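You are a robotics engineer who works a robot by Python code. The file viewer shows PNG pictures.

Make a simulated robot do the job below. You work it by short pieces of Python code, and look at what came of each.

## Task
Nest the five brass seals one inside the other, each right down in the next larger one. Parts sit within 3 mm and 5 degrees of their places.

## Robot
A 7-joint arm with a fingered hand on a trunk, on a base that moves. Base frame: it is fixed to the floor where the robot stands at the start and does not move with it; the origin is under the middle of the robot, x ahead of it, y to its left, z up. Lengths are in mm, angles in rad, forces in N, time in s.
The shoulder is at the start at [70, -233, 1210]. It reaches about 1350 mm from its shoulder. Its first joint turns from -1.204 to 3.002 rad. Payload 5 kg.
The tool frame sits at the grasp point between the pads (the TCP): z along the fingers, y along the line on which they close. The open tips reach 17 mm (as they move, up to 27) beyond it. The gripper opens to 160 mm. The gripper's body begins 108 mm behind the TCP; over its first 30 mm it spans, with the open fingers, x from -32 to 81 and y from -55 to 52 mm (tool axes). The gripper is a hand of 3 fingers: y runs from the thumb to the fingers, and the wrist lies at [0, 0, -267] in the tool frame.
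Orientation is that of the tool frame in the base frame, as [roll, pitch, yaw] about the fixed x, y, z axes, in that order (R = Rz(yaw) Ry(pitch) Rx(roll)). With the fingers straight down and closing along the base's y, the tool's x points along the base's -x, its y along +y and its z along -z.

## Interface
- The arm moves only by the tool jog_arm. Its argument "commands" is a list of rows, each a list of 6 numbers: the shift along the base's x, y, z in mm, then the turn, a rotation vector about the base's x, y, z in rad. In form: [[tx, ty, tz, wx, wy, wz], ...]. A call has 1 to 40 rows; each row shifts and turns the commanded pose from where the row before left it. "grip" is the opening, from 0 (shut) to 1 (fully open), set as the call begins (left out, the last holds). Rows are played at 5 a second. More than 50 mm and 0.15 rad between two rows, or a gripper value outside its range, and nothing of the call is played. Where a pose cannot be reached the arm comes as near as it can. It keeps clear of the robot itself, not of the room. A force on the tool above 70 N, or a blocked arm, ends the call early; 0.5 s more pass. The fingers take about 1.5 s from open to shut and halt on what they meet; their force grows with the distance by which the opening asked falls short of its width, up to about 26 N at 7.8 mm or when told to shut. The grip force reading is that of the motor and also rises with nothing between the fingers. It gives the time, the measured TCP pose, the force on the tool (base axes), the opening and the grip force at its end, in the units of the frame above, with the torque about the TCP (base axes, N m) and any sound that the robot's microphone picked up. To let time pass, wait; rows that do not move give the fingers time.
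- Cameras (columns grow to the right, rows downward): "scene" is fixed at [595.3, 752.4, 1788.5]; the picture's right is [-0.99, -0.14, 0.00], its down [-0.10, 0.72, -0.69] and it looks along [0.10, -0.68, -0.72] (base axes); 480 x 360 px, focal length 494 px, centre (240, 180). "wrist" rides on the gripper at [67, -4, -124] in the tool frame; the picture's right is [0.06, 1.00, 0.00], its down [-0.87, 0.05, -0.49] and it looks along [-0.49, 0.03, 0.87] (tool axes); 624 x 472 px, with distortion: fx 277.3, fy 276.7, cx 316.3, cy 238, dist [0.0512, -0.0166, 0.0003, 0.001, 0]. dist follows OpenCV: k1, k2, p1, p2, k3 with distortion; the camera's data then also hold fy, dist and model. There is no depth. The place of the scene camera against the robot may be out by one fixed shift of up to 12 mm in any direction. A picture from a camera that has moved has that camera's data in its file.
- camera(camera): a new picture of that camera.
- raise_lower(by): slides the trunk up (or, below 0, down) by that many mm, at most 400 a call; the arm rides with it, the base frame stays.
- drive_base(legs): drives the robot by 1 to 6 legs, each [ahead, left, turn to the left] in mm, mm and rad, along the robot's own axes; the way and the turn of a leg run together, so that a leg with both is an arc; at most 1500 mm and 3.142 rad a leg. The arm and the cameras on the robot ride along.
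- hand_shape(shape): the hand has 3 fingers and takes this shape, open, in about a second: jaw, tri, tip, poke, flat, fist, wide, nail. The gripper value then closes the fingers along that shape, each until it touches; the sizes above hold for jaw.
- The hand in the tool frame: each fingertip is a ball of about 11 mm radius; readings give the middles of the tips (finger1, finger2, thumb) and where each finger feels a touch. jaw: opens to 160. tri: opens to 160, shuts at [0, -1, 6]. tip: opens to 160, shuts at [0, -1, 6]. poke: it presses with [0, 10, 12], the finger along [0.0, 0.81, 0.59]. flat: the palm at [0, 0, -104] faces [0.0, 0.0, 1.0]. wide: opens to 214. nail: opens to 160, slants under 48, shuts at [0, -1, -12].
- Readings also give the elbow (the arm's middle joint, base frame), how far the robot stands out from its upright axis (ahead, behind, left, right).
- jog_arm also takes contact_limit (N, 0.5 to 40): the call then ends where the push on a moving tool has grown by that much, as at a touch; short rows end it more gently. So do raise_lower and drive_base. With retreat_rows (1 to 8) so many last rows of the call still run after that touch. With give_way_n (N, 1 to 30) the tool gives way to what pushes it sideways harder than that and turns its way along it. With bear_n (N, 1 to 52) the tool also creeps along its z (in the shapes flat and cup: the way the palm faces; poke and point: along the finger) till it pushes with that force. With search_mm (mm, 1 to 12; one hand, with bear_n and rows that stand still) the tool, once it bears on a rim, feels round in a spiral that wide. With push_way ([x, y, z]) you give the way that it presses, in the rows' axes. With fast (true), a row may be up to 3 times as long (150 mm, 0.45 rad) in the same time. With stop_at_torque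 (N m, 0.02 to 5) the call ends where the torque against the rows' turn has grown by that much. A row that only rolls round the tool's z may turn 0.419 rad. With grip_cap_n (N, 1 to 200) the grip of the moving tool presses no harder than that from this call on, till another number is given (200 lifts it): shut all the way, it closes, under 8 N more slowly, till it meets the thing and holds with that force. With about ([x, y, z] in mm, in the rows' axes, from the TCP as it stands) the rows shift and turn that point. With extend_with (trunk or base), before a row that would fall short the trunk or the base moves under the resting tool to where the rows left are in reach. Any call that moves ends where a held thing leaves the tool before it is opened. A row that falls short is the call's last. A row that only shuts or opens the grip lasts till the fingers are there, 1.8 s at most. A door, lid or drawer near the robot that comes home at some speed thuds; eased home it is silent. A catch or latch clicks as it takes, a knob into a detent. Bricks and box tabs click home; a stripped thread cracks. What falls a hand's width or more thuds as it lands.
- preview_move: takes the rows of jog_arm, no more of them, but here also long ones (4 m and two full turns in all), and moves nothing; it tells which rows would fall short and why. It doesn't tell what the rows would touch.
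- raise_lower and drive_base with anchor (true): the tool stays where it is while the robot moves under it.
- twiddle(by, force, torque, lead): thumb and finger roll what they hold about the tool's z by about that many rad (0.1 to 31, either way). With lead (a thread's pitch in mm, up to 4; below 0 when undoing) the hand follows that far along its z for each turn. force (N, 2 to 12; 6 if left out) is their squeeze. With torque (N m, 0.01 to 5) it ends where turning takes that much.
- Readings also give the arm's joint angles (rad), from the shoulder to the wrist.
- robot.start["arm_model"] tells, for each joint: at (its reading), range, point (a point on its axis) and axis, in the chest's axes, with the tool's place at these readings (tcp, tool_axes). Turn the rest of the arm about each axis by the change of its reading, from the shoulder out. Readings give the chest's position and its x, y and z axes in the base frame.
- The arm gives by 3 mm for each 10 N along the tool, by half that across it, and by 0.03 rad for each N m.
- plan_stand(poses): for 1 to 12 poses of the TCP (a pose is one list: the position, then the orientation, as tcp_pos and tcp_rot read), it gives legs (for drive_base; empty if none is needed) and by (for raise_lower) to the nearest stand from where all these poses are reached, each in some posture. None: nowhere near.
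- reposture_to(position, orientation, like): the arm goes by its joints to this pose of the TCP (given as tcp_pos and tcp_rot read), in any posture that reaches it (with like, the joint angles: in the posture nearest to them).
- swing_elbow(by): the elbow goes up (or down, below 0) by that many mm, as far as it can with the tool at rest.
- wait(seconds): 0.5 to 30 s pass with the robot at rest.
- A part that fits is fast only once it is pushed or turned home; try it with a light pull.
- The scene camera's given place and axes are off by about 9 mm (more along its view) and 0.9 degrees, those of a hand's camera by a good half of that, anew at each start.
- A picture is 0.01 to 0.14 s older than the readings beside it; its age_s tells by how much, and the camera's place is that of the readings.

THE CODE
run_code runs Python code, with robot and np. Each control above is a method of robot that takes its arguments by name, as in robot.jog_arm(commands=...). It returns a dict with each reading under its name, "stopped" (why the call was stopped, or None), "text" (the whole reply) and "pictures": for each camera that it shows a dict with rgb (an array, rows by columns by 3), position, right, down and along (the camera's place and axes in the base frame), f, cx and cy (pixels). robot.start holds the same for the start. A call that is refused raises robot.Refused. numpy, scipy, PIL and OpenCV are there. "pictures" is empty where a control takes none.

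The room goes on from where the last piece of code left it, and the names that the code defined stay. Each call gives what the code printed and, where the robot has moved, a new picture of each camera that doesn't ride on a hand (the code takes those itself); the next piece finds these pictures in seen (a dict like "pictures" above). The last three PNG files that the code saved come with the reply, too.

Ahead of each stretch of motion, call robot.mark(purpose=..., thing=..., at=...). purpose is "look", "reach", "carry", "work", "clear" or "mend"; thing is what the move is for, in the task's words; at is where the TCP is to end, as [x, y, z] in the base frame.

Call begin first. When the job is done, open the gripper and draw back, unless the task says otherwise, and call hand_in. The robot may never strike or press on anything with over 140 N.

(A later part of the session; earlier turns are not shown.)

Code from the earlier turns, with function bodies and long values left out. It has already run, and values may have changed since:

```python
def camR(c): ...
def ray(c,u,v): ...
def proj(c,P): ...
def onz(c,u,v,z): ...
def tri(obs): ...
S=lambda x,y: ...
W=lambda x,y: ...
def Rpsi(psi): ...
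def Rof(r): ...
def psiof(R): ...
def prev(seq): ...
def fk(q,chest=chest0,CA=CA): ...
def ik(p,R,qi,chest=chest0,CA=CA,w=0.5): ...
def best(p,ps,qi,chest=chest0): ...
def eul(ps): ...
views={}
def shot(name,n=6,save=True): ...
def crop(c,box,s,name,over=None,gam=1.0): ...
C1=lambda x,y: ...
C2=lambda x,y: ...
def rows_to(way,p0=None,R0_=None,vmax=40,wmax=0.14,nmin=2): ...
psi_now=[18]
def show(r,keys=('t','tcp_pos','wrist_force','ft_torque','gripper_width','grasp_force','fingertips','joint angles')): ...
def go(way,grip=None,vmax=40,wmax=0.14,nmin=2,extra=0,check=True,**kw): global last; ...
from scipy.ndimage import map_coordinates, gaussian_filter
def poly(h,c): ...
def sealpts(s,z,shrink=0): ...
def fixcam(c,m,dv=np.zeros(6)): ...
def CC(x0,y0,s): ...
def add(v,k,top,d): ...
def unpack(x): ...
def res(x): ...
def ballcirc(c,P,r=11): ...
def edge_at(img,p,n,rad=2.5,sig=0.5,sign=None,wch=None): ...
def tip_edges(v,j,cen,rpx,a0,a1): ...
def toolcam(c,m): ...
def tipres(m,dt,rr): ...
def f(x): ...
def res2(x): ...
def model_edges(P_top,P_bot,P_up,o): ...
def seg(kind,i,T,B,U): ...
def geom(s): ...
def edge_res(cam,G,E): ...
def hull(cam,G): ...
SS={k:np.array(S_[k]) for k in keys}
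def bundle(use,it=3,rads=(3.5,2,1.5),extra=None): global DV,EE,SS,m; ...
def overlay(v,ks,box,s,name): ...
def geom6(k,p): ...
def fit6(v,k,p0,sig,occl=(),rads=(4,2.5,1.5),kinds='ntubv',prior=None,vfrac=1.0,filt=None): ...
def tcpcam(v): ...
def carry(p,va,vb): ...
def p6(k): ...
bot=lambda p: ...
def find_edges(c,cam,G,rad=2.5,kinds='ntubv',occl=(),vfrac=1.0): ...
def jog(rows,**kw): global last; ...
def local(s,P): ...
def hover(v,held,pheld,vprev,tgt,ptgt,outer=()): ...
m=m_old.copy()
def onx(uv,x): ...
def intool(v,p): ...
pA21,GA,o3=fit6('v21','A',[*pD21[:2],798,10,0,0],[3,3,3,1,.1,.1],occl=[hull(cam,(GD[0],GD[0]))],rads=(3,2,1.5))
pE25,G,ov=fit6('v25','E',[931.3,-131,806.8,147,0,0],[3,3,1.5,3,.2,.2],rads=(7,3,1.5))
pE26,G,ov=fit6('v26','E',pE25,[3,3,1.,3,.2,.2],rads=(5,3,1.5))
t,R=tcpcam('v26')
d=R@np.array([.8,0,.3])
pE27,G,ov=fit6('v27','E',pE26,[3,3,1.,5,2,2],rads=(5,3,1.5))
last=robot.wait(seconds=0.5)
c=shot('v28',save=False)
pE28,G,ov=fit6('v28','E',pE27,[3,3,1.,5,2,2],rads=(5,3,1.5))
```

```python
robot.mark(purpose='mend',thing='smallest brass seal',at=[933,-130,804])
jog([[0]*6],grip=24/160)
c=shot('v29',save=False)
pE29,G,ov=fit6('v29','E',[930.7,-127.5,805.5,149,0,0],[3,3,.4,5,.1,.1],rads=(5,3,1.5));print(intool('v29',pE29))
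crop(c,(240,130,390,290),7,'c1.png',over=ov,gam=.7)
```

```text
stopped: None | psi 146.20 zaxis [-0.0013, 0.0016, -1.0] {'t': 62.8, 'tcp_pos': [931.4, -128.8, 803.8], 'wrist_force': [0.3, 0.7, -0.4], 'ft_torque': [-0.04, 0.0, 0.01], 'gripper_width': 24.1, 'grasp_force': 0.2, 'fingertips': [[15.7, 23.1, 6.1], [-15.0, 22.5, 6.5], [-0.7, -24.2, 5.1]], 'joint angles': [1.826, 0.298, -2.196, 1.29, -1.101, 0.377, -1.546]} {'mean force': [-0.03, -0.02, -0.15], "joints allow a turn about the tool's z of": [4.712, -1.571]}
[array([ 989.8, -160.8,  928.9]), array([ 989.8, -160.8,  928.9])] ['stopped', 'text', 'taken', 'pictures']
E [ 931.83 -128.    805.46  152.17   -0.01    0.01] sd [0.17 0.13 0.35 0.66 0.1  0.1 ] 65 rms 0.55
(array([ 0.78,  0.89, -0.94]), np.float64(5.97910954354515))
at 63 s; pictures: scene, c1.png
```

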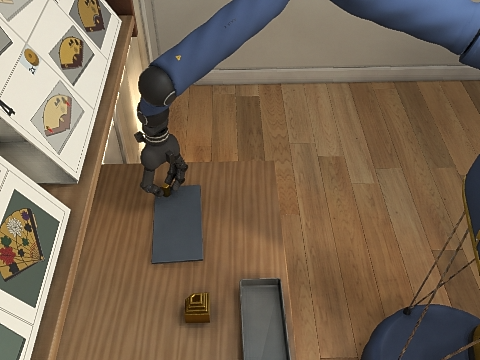

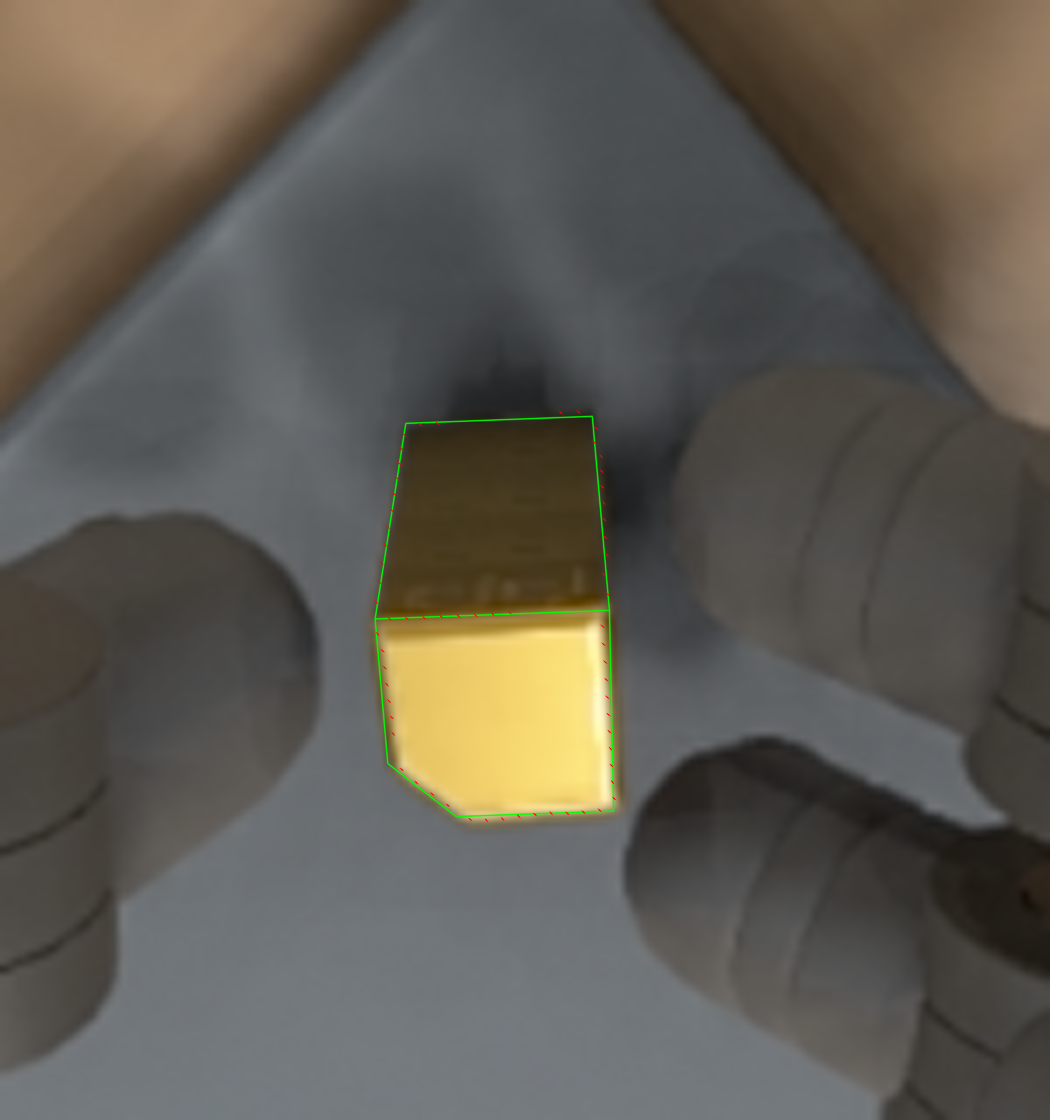

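```python
t,R=tcpcam('v29');d=R@np.array([2.3,0,0])
jog([list(d)+[0,0,np.radians(5.6)]])
c=shot('v30',save=False)
pE30,G,ov=fit6('v30','E',pE29,[3,3,.4,5,.1,.1],rads=(5,3,1.5));print(intool('v30',pE30))
crop(c,(240,130,390,290),7,'c1.png',over=ov,gam=.7)
```

```text
stopped: None | psi 152.04 zaxis [-0.003, -0.0036, -1.0] {'t': 63.4, 'tcp_pos': [933.3, -129.4, 804.8], 'wrist_force': [-0.4, 0.2, -0.7], 'ft_torque': [0.0, 0.04, -0.02], 'gripper_width': 24.3, 'grasp_force': 0.0, 'fingertips': [[15.7, 23.1, 6.1], [-15.0, 22.5, 6.5], [-0.7, -24.2, 5.1]], 'joint angles': [1.833, 0.291, -2.217, 1.286, -1.087, 0.391, -1.642]} {"joints allow a turn about the tool's z of": [4.712, -1.571]}
[array([ 993.4, -156.7,  927.8]), array([ 993.4, -156.7,  927.8])] ['stopped', 'text', 'taken', 'pictures']
E [ 931.11 -128.44  805.55  152.84   -0.03    0.01] sd [0.19 0.11 0.34 0.63 0.1  0.1 ] 58 rms 0.53
(array([-1.06,  0.22, -2.12]), np.float64(0.8978267423716204))
at 63 s; pictures: scene, c1.png
```

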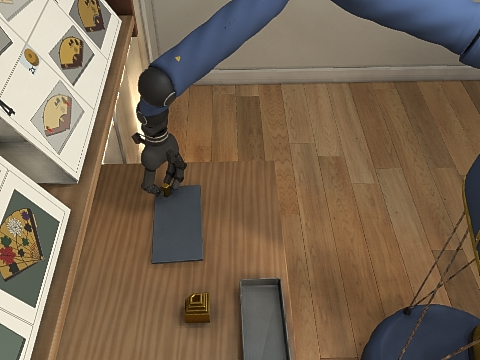

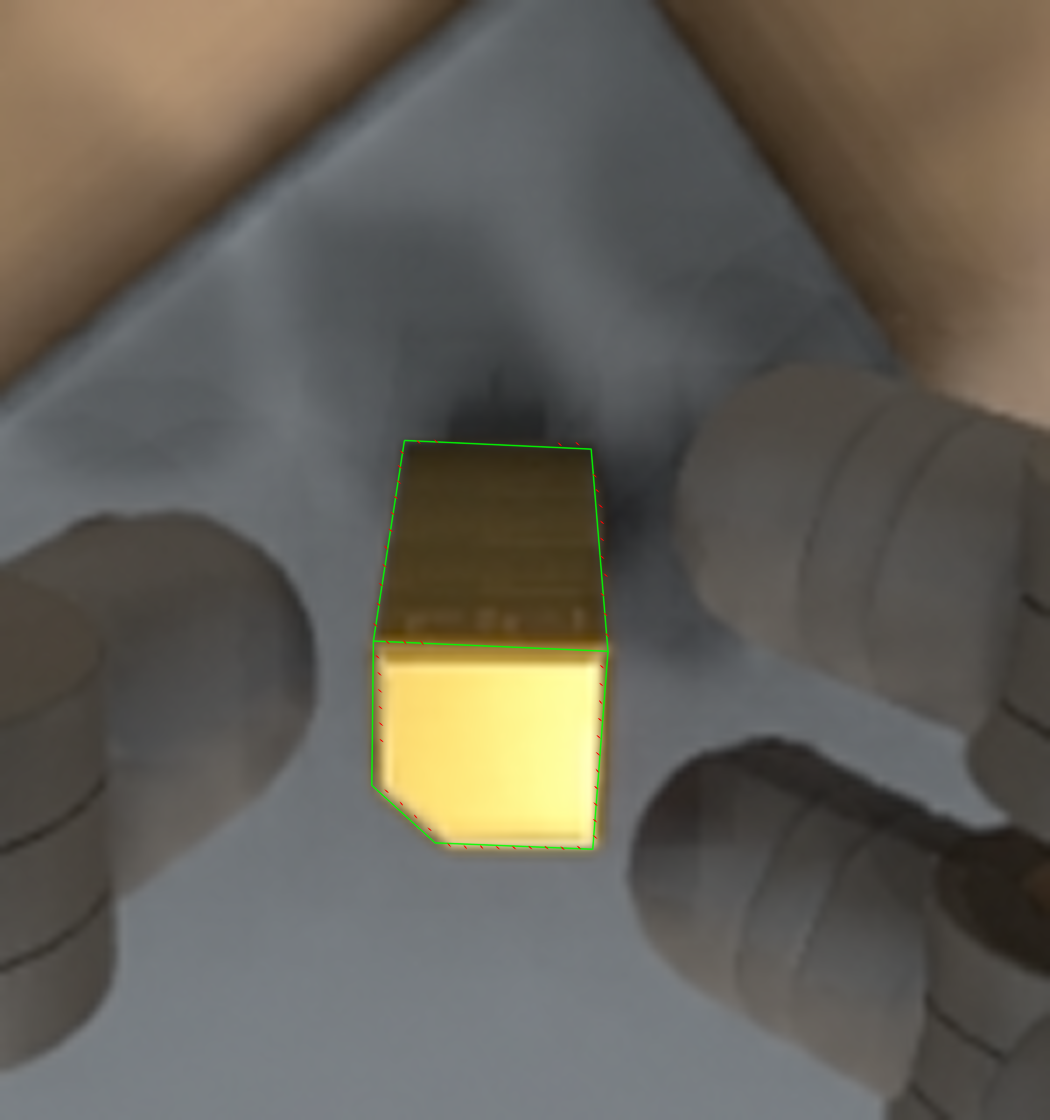

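```python
t,R=tcpcam('v30');d=R@np.array([.5,-.5,0])
jog([list(d)+[0,0,0]]+[[0]*6]*5,grip=0,grip_cap_n=6)
c=shot('v31',save=False)
pE31,G,ov=fit6('v31','E',pE30,[3,3,.4,5,1,1],rads=(5,3,1.5));print(intool('v31',pE31))
crop(c,(240,130,390,290),7,'c1.png',over=ov,gam=.7)
```

```text
stopped: None | psi 151.93 zaxis [-0.003, -0.0036, -1.0] {'t': 65.4, 'tcp_pos': [933.5, -129.5, 803.1], 'wrist_force': [0.1, 0.5, 0.0], 'ft_torque': [-0.02, 0.05, 0.06], 'gripper_width': 9.3, 'grasp_force': 5.5, 'fingertips': [[14.8, 13.8, 5.9], [-16.0, 15.1, 5.9], [-0.7, -15.9, 5.0]], 'joint angles': [1.833, 0.29, -2.217, 1.283, -1.089, 0.391, -1.642]} {'mean force': [0.22, -0.03, 0.49], 'touch': [[7.3, 8.9, 6.1], [-9.3, 10.4, 6.0], [0.0, -6.0, 5.0]], "joints allow a turn about the tool's z of": [4.712, -1.571]}
[array([ 995.2, -156.9,  929. ]), array([ 995.2, -156.9,  929. ])] ['stopped', 'text', 'taken', 'pictures']
E [ 930.81 -129.16  805.53  152.39   -0.67   -0.45] sd [0.26 0.13 0.37 0.82 0.45 0.51] 45 rms 0.52
(array([-2.57,  1.38, -0.84]), np.float64(0.4772674654398088))
at 65 s; pictures: scene, c1.png
```

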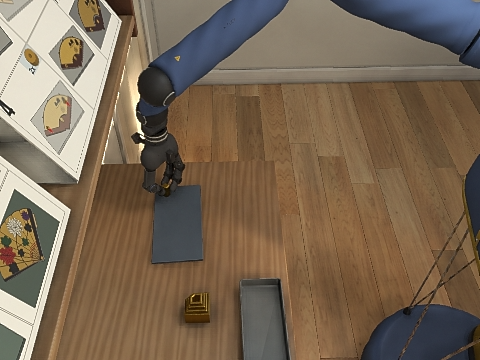

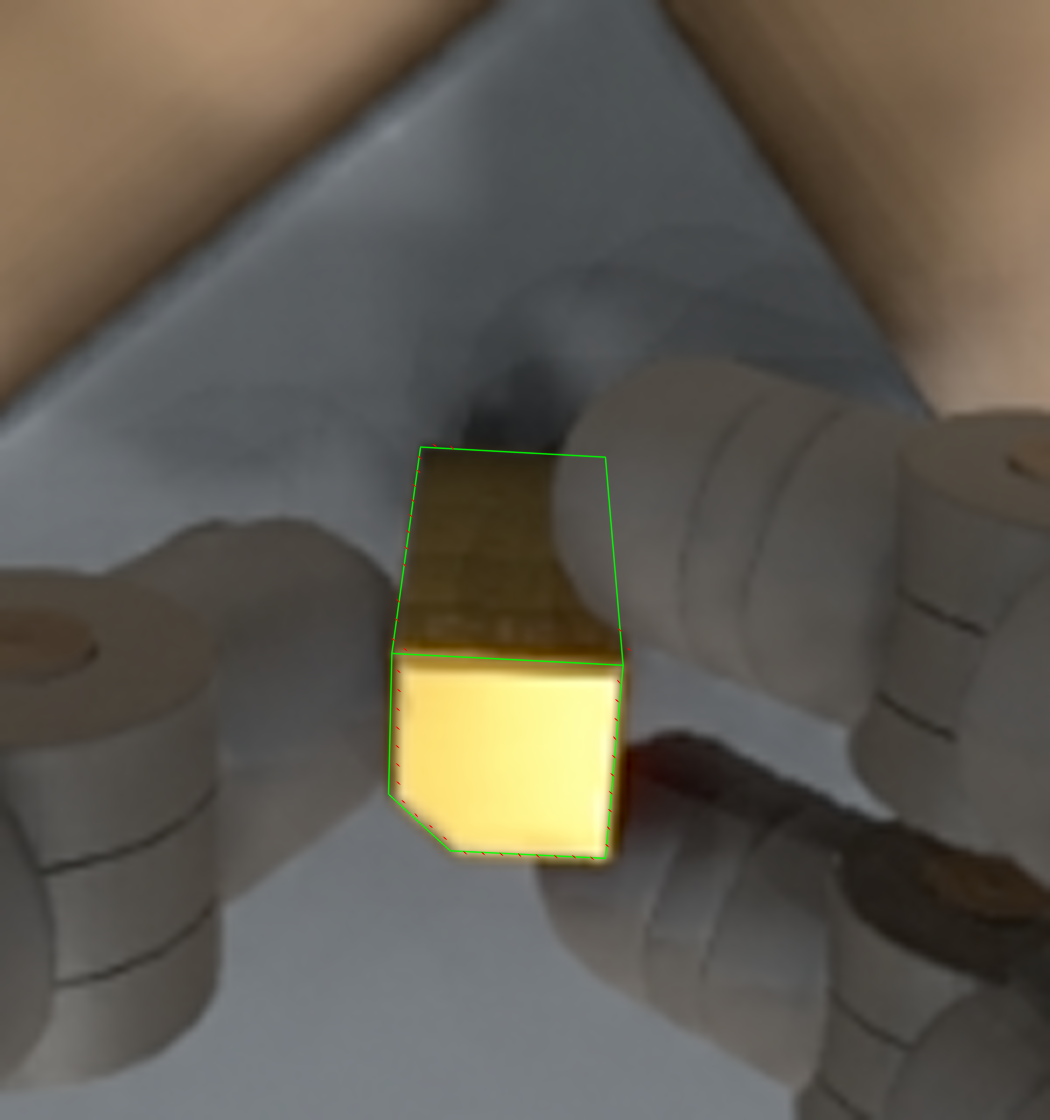

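```python
robot.mark(purpose='carry',thing='smallest brass seal into the nest',at=[772,208,840])
psi_now[0]=152
go([([933.5,-129.5,835],151.9),([928,-118,895],146),([775,201,897],10),([771.8,208.6,868.5],10)],vmax=30,wmax=.13,extra=1)
pE32,pD32=hover('v32','E',pE31,'v31','D',np.array([773.8,210.4,822.6,10.3,0,0]),[('A',pA21)])
```

```text
stopped: None | psi 9.83 zaxis [-0.0044, 0.0019, -1.0] {'t': 70.8, 'tcp_pos': [773.0, 209.2, 870.5], 'wrist_force': [-1.0, 0.4, -0.8], 'ft_torque': [0.0, -0.04, 0.02], 'gripper_width': 9.2, 'grasp_force': 6.8, 'fingertips': [[14.8, 13.8, 5.9], [-14.7, 15.1, 6.8], [-0.7, -15.9, 5.0]], 'joint angles': [1.866, -0.045, -1.965, 1.419, -1.208, 0.353, 1.297]} {'touch': [[6.8, 9.9, 5.4], [-9.2, 10.6, 5.9], [-0.1, -5.8, 5.2]], "joints allow a turn about the tool's z of": [1.745, -4.712], 'the forearm leant on something, up to 8 N': ''}
[array([709.1, 193.3, 994.1]), array([709.1, 193.3, 994.1])] ['stopped', 'text', 'taken', 'pictures']
E [775.34 211.44 870.92   9.92  -1.42   1.75] sd [0.38 0.14 0.72 0.75 0.42 0.3 ] 65 rms 0.53
D [773.12 210.16 822.71  10.49  -0.    -0.  ] sd [0.32 0.11 0.94 0.64 0.1  0.1 ] 28 rms 0.25
A [772.58 209.46 797.78  10.15  -0.01   0.16] sd [0.11 0.1  0.48 0.23 0.1  0.09] 105 rms 0.45
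offset [-1.04 -0.33 -9.44] yaw 0.57 tcp [773.77 209.05 869.31]
at 71 s; pictures: scene, c1.png, c2.png
```

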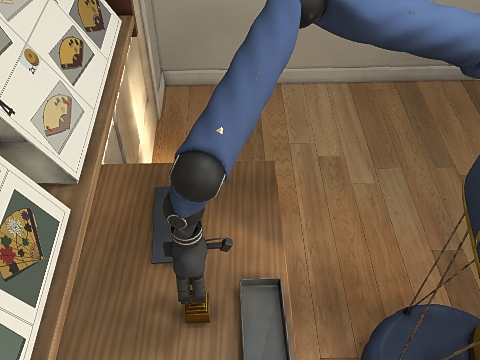

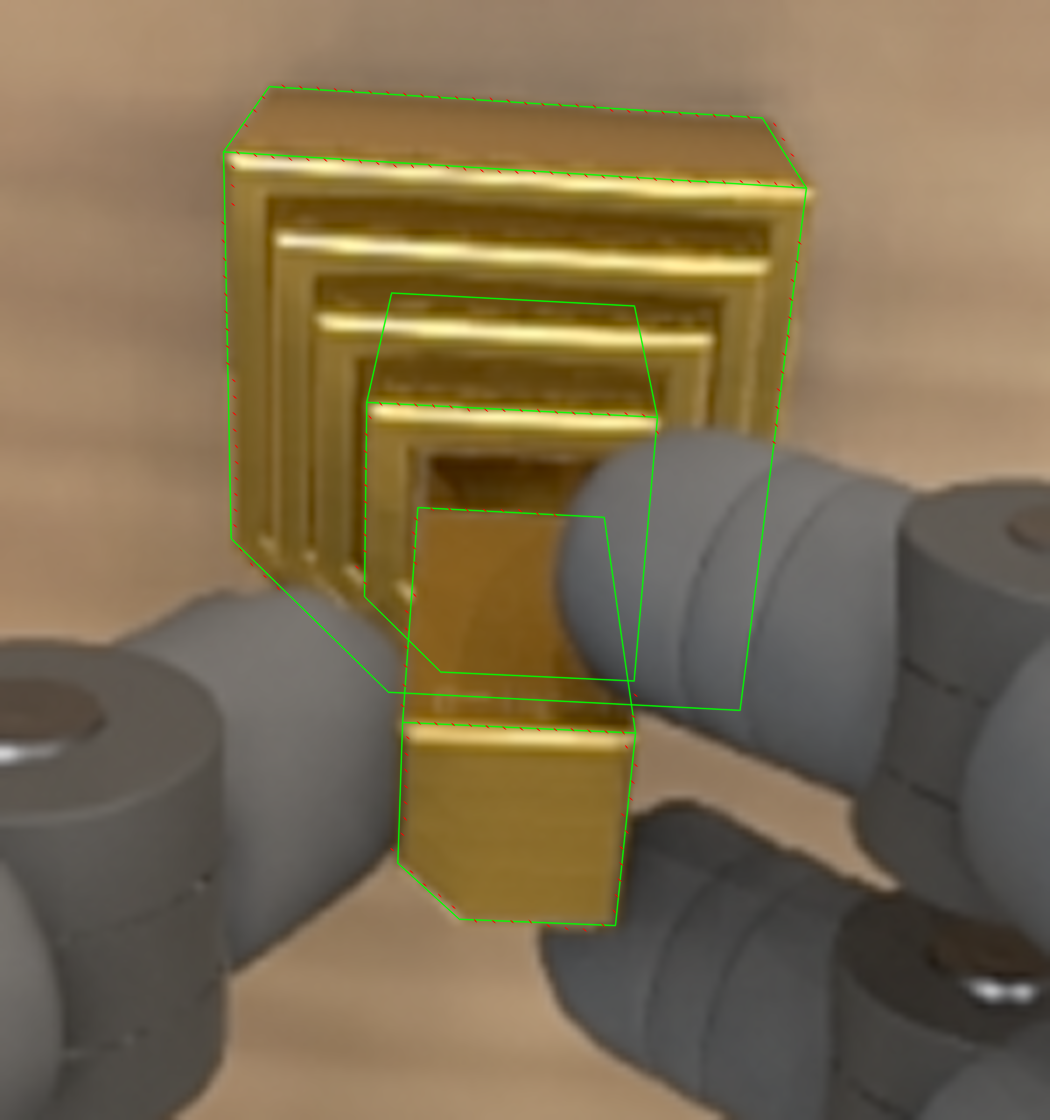

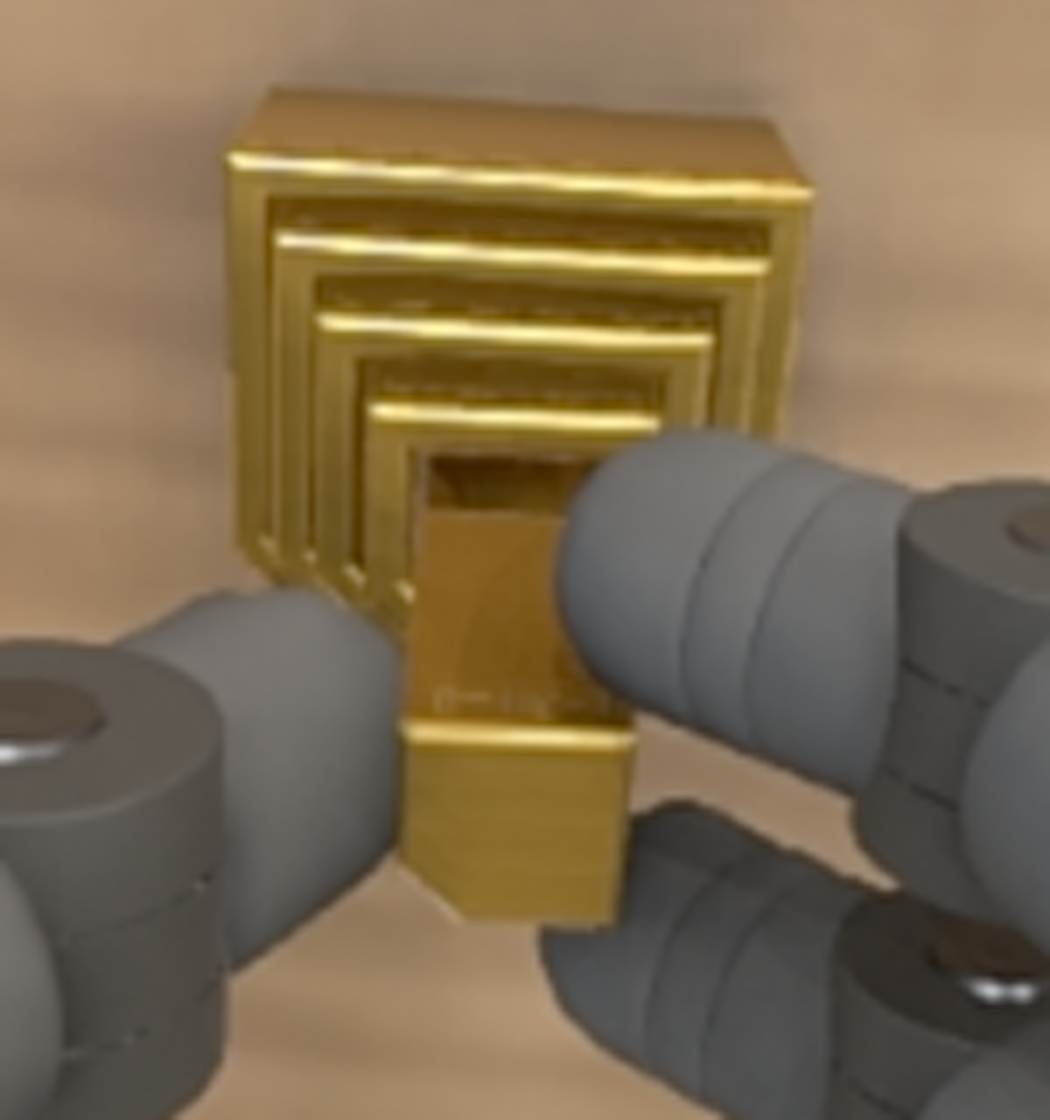

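```python
print(last['text'])
d=np.array([-1.8,-.7,-6,.006,-.022,np.radians(.5)])
jog([d*.6,d*.4],contact_limit=3)
pE33,pD33=hover('v33','E',pE32,'v32','D',pD32,[('A',pA21)])
crop(views['v33'],(280,165,345,262),12,'c2.png',gam=.7)
```

```text
t: 70.8
tcp_pos: [773.0, 209.2, 870.5]
tcp_rot: [3.139, -0.004, -2.97]
wrist_force: [-1.0, 0.4, -0.8]
ft_torque: [0.0, -0.04, 0.02]
gripper_width: 9.2
grasp_force: 6.8
shape: tip
fingertips: [[14.8, 13.8, 5.9], [-14.7, 15.1, 6.8], [-0.7, -15.9, 5.0]]
touch: [[6.8, 9.9, 5.4], [-9.2, 10.6, 5.9], [-0.1, -5.8, 5.2]]
joint angles: [1.866, -0.045, -1.965, 1.419, -1.208, 0.353, 1.297]
elbow: [605.3, -171.1, 1356.6]
joints allow a turn about the tool's z of: [1.745, -4.712]
the forearm leant on something, up to 8 N
trunk travel left (down, up): [-600.0, 340.0]
robot x, y, heading: [1.7, 1.0, 0.002]
stands out: [826.0, 280.0, 280.0, 308.0]
chest position: [6.7, -1.1, 1208.1]
chest axes: [[1.0, 0.0001, -0.0052], [-0.0001, 1.0, 0.001], [0.0052, -0.001, 1.0]]
stopped: None | psi 10.46 zaxis [0.0177, 0.0089, -0.9998] {'t': 71.7, 'tcp_pos': [770.9, 207.9, 863.3], 'wrist_force': [0.4, 0.5, -0.7], 'ft_torque': [-0.01, -0.04, -0.01], 'gripper_width': 9.2, 'grasp_force': 6.4, 'fingertips': [[14.8, 13.8, 5.9], [-14.7, 15.1, 6.8], [-0.7, -15.9, 5.0]], 'joint angles': [1.871, -0.038, -1.979, 1.45, -1.18, 0.326, 1.314]} {'touch': [[7.4, 10.2, 6.1], [-9.0, 10.1, 6.4], [-0.1, -5.6, 5.3]], "joints allow a turn about the tool's z of": [1.745, -4.712]}
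[array([705.2, 190.7, 986.3]), array([705.2, 190.7, 986.3])] ['stopped', 'text', 'taken', 'pictures']
E [774.21 210.36 864.14   9.68  -2.24   0.37] sd [0.39 0.12 0.68 0.75 0.34 0.28] 65 rms 0.40
D [773.99 210.06 822.74  10.55  -0.    -0.  ] sd [0.38 0.12 0.99 0.74 0.1  0.1 ] 25 rms 0.31
A [773.57 209.94 797.63  10.14  -0.02   0.15] sd [0.13 0.09 0.58 0.21 0.1  0.09] 108 rms 0.43
offset [ 0.03  1.21 -2.62] yaw 0.87 tcp [772.4  207.66 863.01]
at 72 s; pictures: scene, c1.png, c2.png
```

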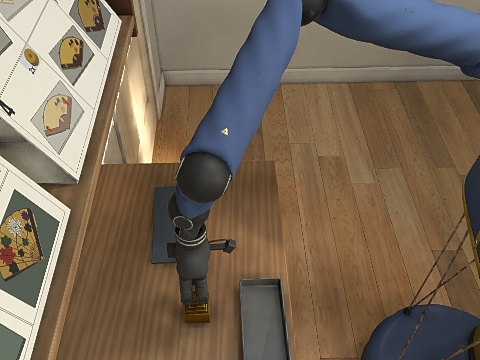

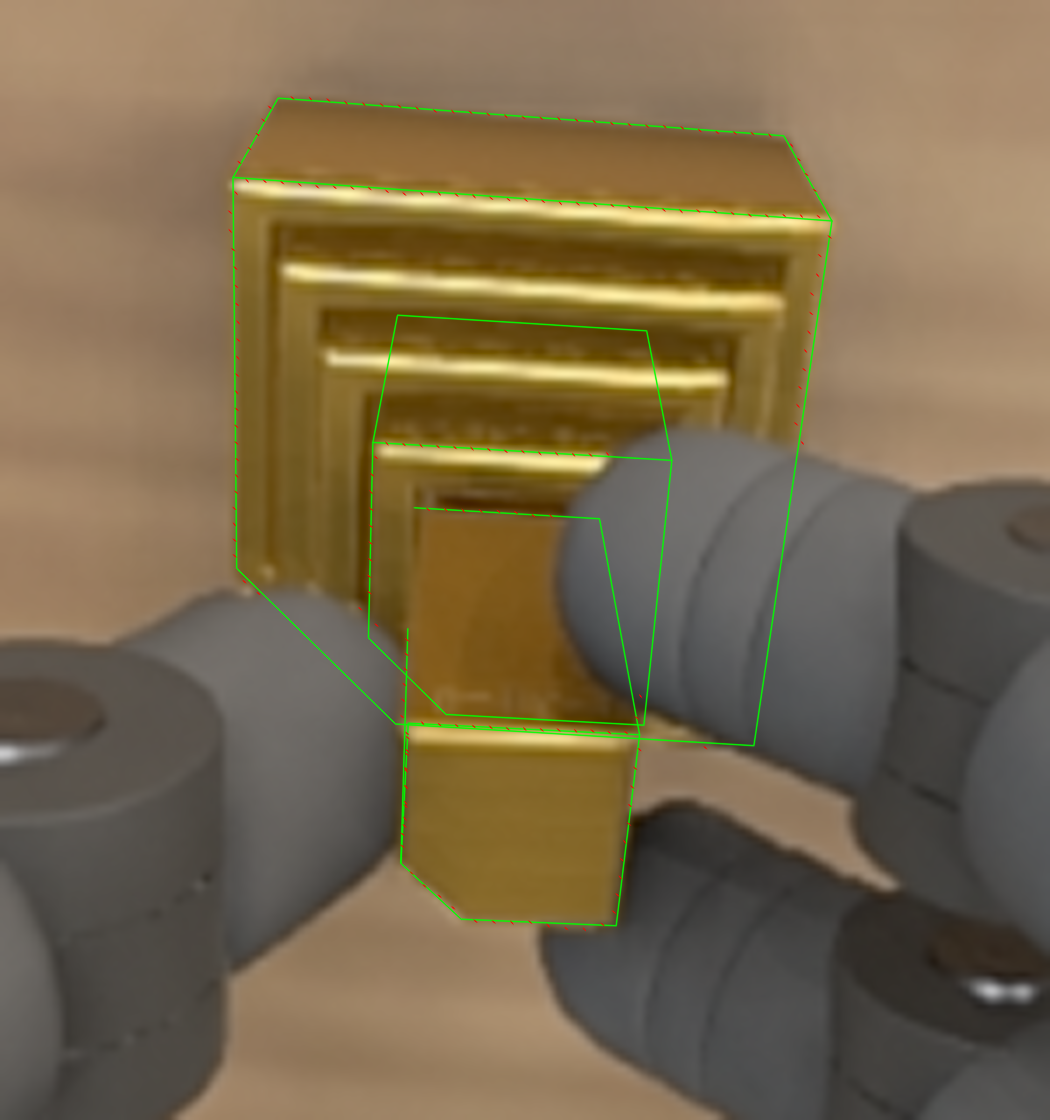

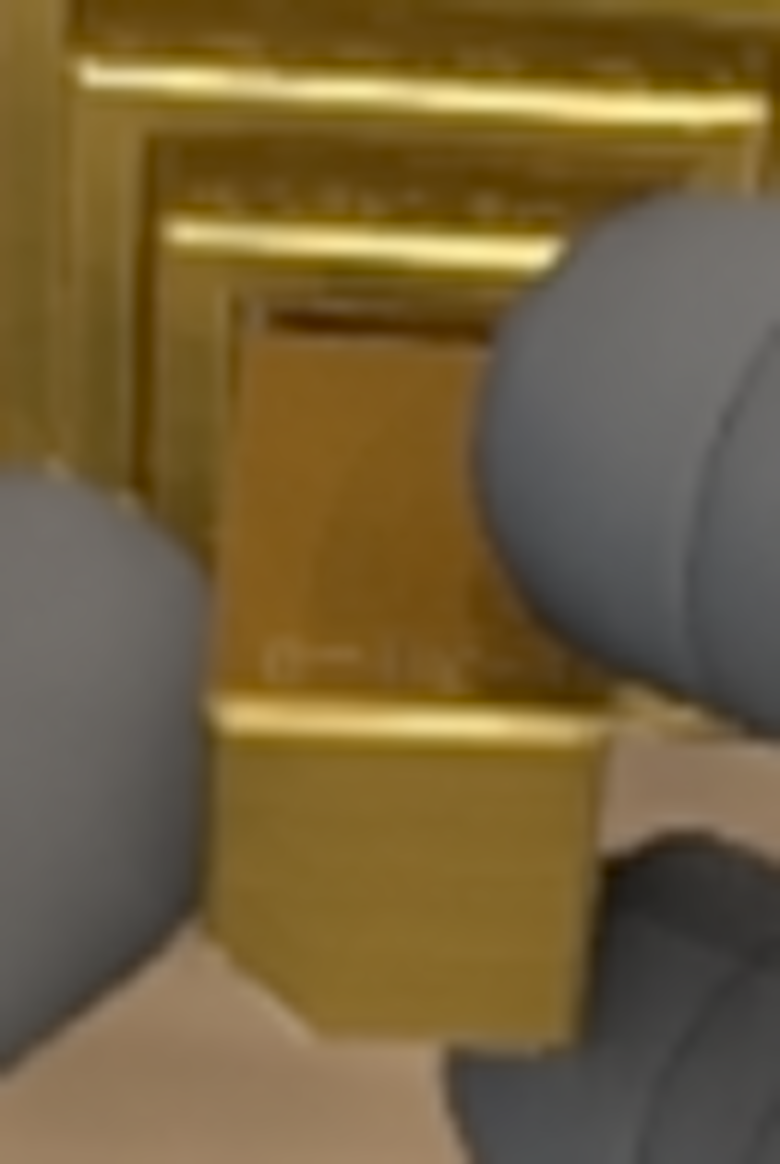

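```python
jog([[0,.4,-1,0,0,.006],[0,0,-3,0,0,0],[0,0,-4.5,0,0,0],[0,0,-4.5,0,0,0],[0,0,-4.5,0,0,0],[0,0,-4,0,0,0]],contact_limit=3)
c=shot('v34',save=False)
crop(c,(240,120,390,280),7,'c1.png',gam=.7);print(tcpcam('v34')[0])
```

```text
stopped: None | psi 10.46 zaxis [0.0177, 0.0089, -0.9998] {'t': 73.2, 'tcp_pos': [771.2, 210.0, 842.4], 'wrist_force': [0.5, 0.3, -1.0], 'ft_torque': [-0.02, 0.0, 0.02], 'gripper_width': 9.2, 'grasp_force': 6.5, 'fingertips': [[14.8, 13.8, 5.9], [-14.6, 14.3, 5.4], [-0.7, -15.9, 5.0]], 'joint angles': [1.845, -0.044, -1.988, 1.443, -1.169, 0.304, 1.312]} {'touch': [[6.8, 10.7, 5.3], [-8.6, 9.9, 7.7], [-0.6, -6.0, 5.1]], "joints allow a turn about the tool's z of": [1.745, -4.712]}
[array([703.5, 192.4, 966.1]), array([703.5, 192.4, 966.1])] ['stopped', 'text', 'taken', 'pictures']
[770.58 209.41 842.76]
at 73 s; pictures: scene, c1.png
```

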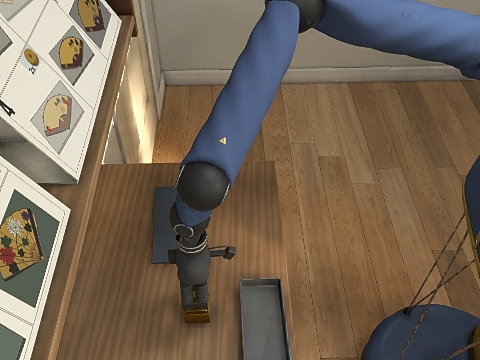

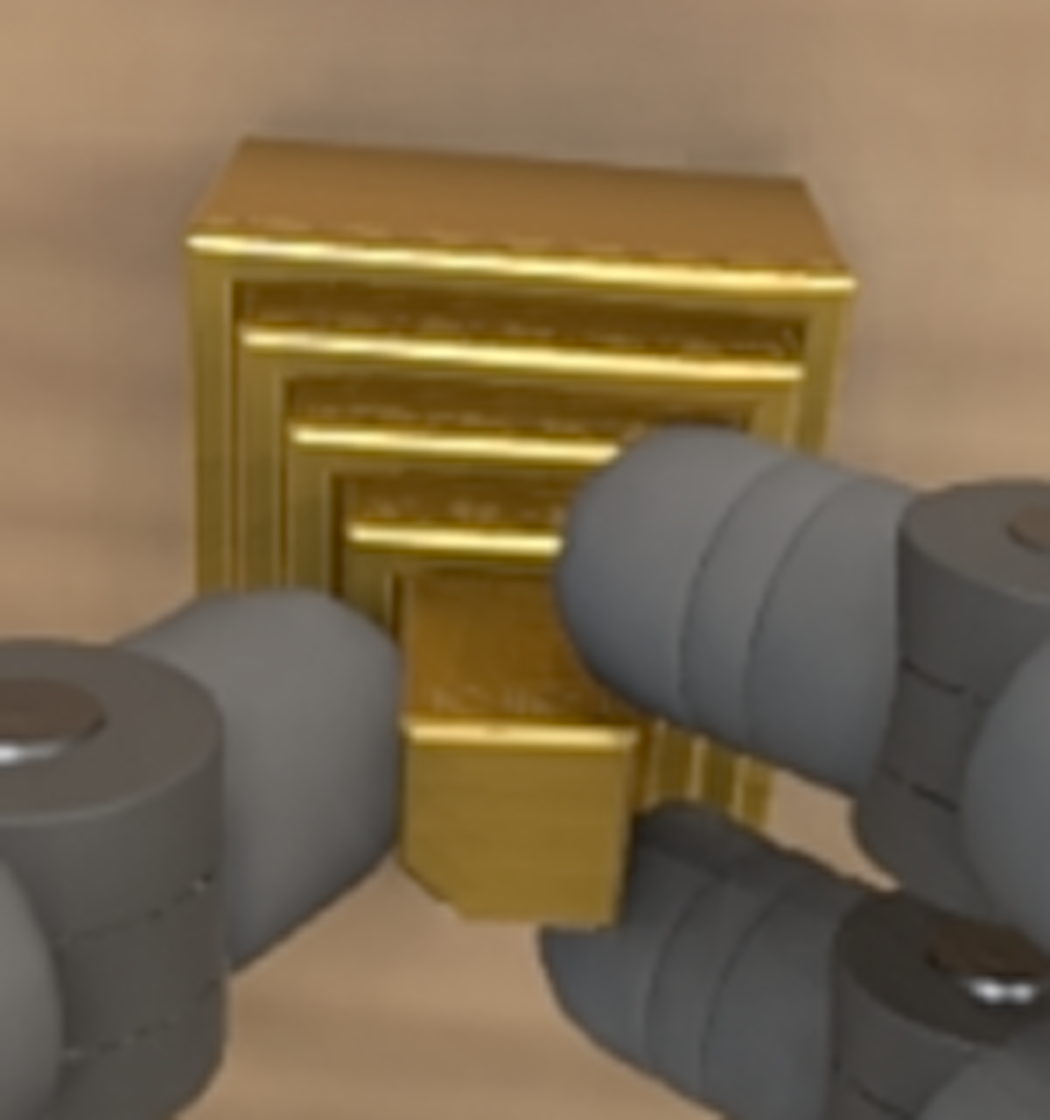

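```python
robot.mark(purpose='clear',thing='smallest brass seal',at=[771,210,842])
jog([[0,0,-1,0,0,0],[0]*6,[0]*6],grip=50/160)
c=shot('v35',save=False);cam=fixcam(c,m)
pE35,GE,o1=fit6('v35','E',[773,210.5,830.5,10.5,0,0],[2,2,4,2,.3,.3],rads=(4,2,1.5),kinds='ntu')
pA35,GA,o3=fit6('v35','A',[*pE35[:2],798,10,0,0],[3,3,3,1,.1,.1],occl=[hull(cam,(GE[0],GE[0]))],rads=(4,2,1.5))
crop(c,(240,120,390,280),7,'c1.png',over=o1+o3,gam=.7);crop(c,(240,120,390,280),7,'c2.png',gam=.7)
```

```text
stopped: None | psi 10.46 zaxis [0.0177, 0.0089, -0.9998] {'t': 74.3, 'tcp_pos': [771.4, 209.5, 841.4], 'wrist_force': [-0.5, -0.3, 0.0], 'ft_torque': [0.0, 0.02, 0.0], 'gripper_width': 45.5, 'grasp_force': 0.0, 'fingertips': [[15.5, 33.9, 6.0], [-15.0, 32.5, 5.3], [0.1, -34.1, 4.6]], 'joint angles': [1.843, -0.044, -1.99, 1.44, -1.168, 0.304, 1.311]} {'mean force': [-0.11, 0.07, 1.22], "joints allow a turn about the tool's z of": [1.745, -4.712]}
[array([704.3, 192.1, 964.1]), array([704.3, 192.1, 964.1])] ['stopped', 'text', 'taken', 'pictures']
E [774.06 211.26 827.82   9.89  -0.01   0.01] sd [0.56 0.18 1.08 0.89 0.3  0.3 ] 41 rms 0.47
A [772.5  209.91 797.88  10.06  -0.01   0.07] sd [0.1  0.06 0.34 0.16 0.1  0.09] 135 rms 0.45
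at 74 s; pictures: scene, c1.png, c2.png
```

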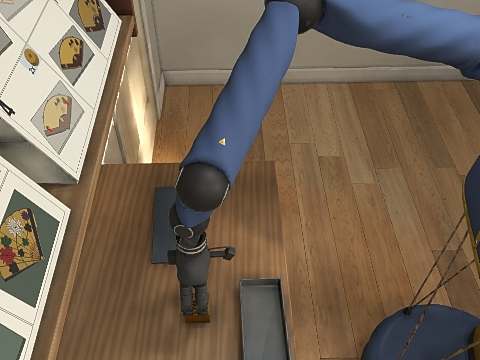

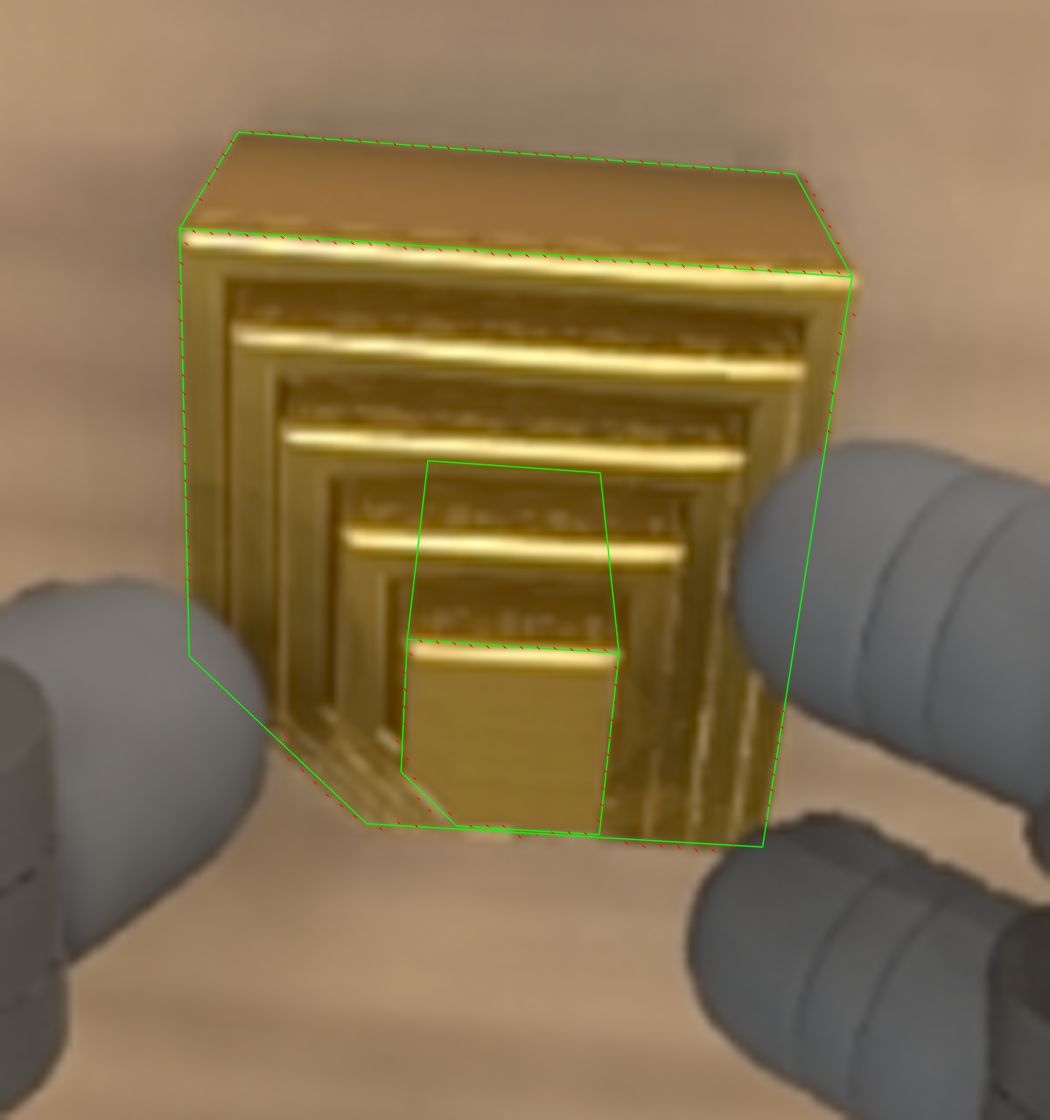

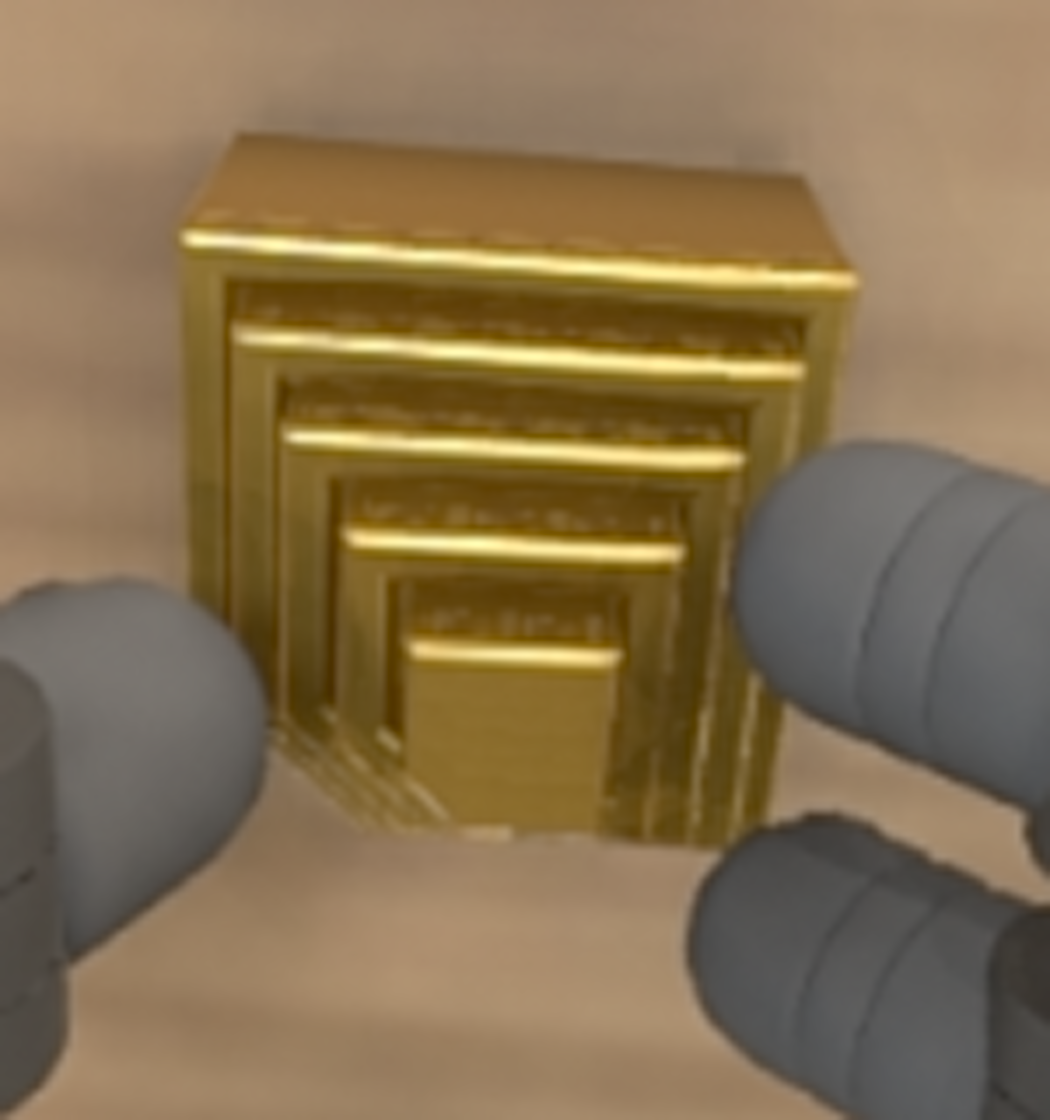

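```python
robot.mark(purpose='clear',thing='the nested brass seals',at=[700,185,930])
psi_now[0]=10
go([([771,209,885],10),([700,185,930],10)],grip=1.0,vmax=25,extra=1)
c=shot('v36');cam=fixcam(c,m)
# near rim highlight of each seal, back-projected onto its own near face
def steps(v,pA):
    c=views[v];cam=fixcam(c,m);th=np.radians(pA[3]);ex=np.array([np.cos(th),np.sin(th),0]);ey=np.array([-np.sin(th),np.cos(th),0]);out=[]
    for i,k in enumerate('ABCDE'):
        zs=pA[2]+8*i+np.arange(-4,4,.05)
        val=0
        for o in (-4,-2,0,2,4):
            P=np.array([pA[0],pA[1],0])-ex*SS[k][3]+ey*o+np.outer(zs,[0,0,1]);uv=proj(cam,P)
            val=val+map_coordinates(c['img'].sum(2),[uv[:,1],uv[:,0]],order=3)
        out.append(zs[np.argmax(val)])
    return np.array(out)
pA36,GA,o3=fit6('v36','A',pA35,[3,3,1,1,.1,.1],rads=(4,2,1.5),kinds='nbv')
for v,p in (('v35',pA35),('v36',pA36)):
    z=steps(v,p);print(v,z,np.diff(z))
u=proj(cam,[773,210,805])[0].astype(int);crop(c,(u[0]-50,u[1]-50,u[0]+50,u[1]+50),10,'c1.png',gam=.7)
s2=robot.camera(camera='scene')['pictures']['scene'];crop(s2,(130,160,310,360),5,'c2.png')
```

```text
stopped: None | psi 10.40 zaxis [0.0002, -0.0067, -1.0] {'t': 76.4, 'tcp_pos': [698.4, 183.0, 929.9], 'wrist_force': [0.0, -0.5, 0.7], 'ft_torque': [0.0, -0.01, 0.0], 'gripper_width': 159.2, 'grasp_force': 0.1, 'fingertips': [[14.6, 90.2, 6.1], [-14.9, 90.0, 5.2], [0.1, -92.1, 5.2]], 'joint angles': [1.955, 0.038, -1.888, 1.662, -1.243, 0.346, 1.438]} {"joints allow a turn about the tool's z of": [1.571, -4.712]}
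[array([ 632.3,  168.3, 1056.7]), array([ 632.3,  168.3, 1056.7])] ['stopped', 'text', 'taken', 'pictures']
A [771.62 210.49 797.96  10.16  -0.     0.05] sd [0.41 0.31 0.95 0.43 0.1  0.1 ] 51 rms 0.34
v35 [800.83 809.73 817.38 824.58 833.08] [8.9  7.65 7.2  8.5 ]
v36 [800.01 808.71 816.61 824.71 833.01] [8.7 7.9 8.1 8.3]
at 76 s; pictures: scene, v36.png, c1.png, c2.png
```

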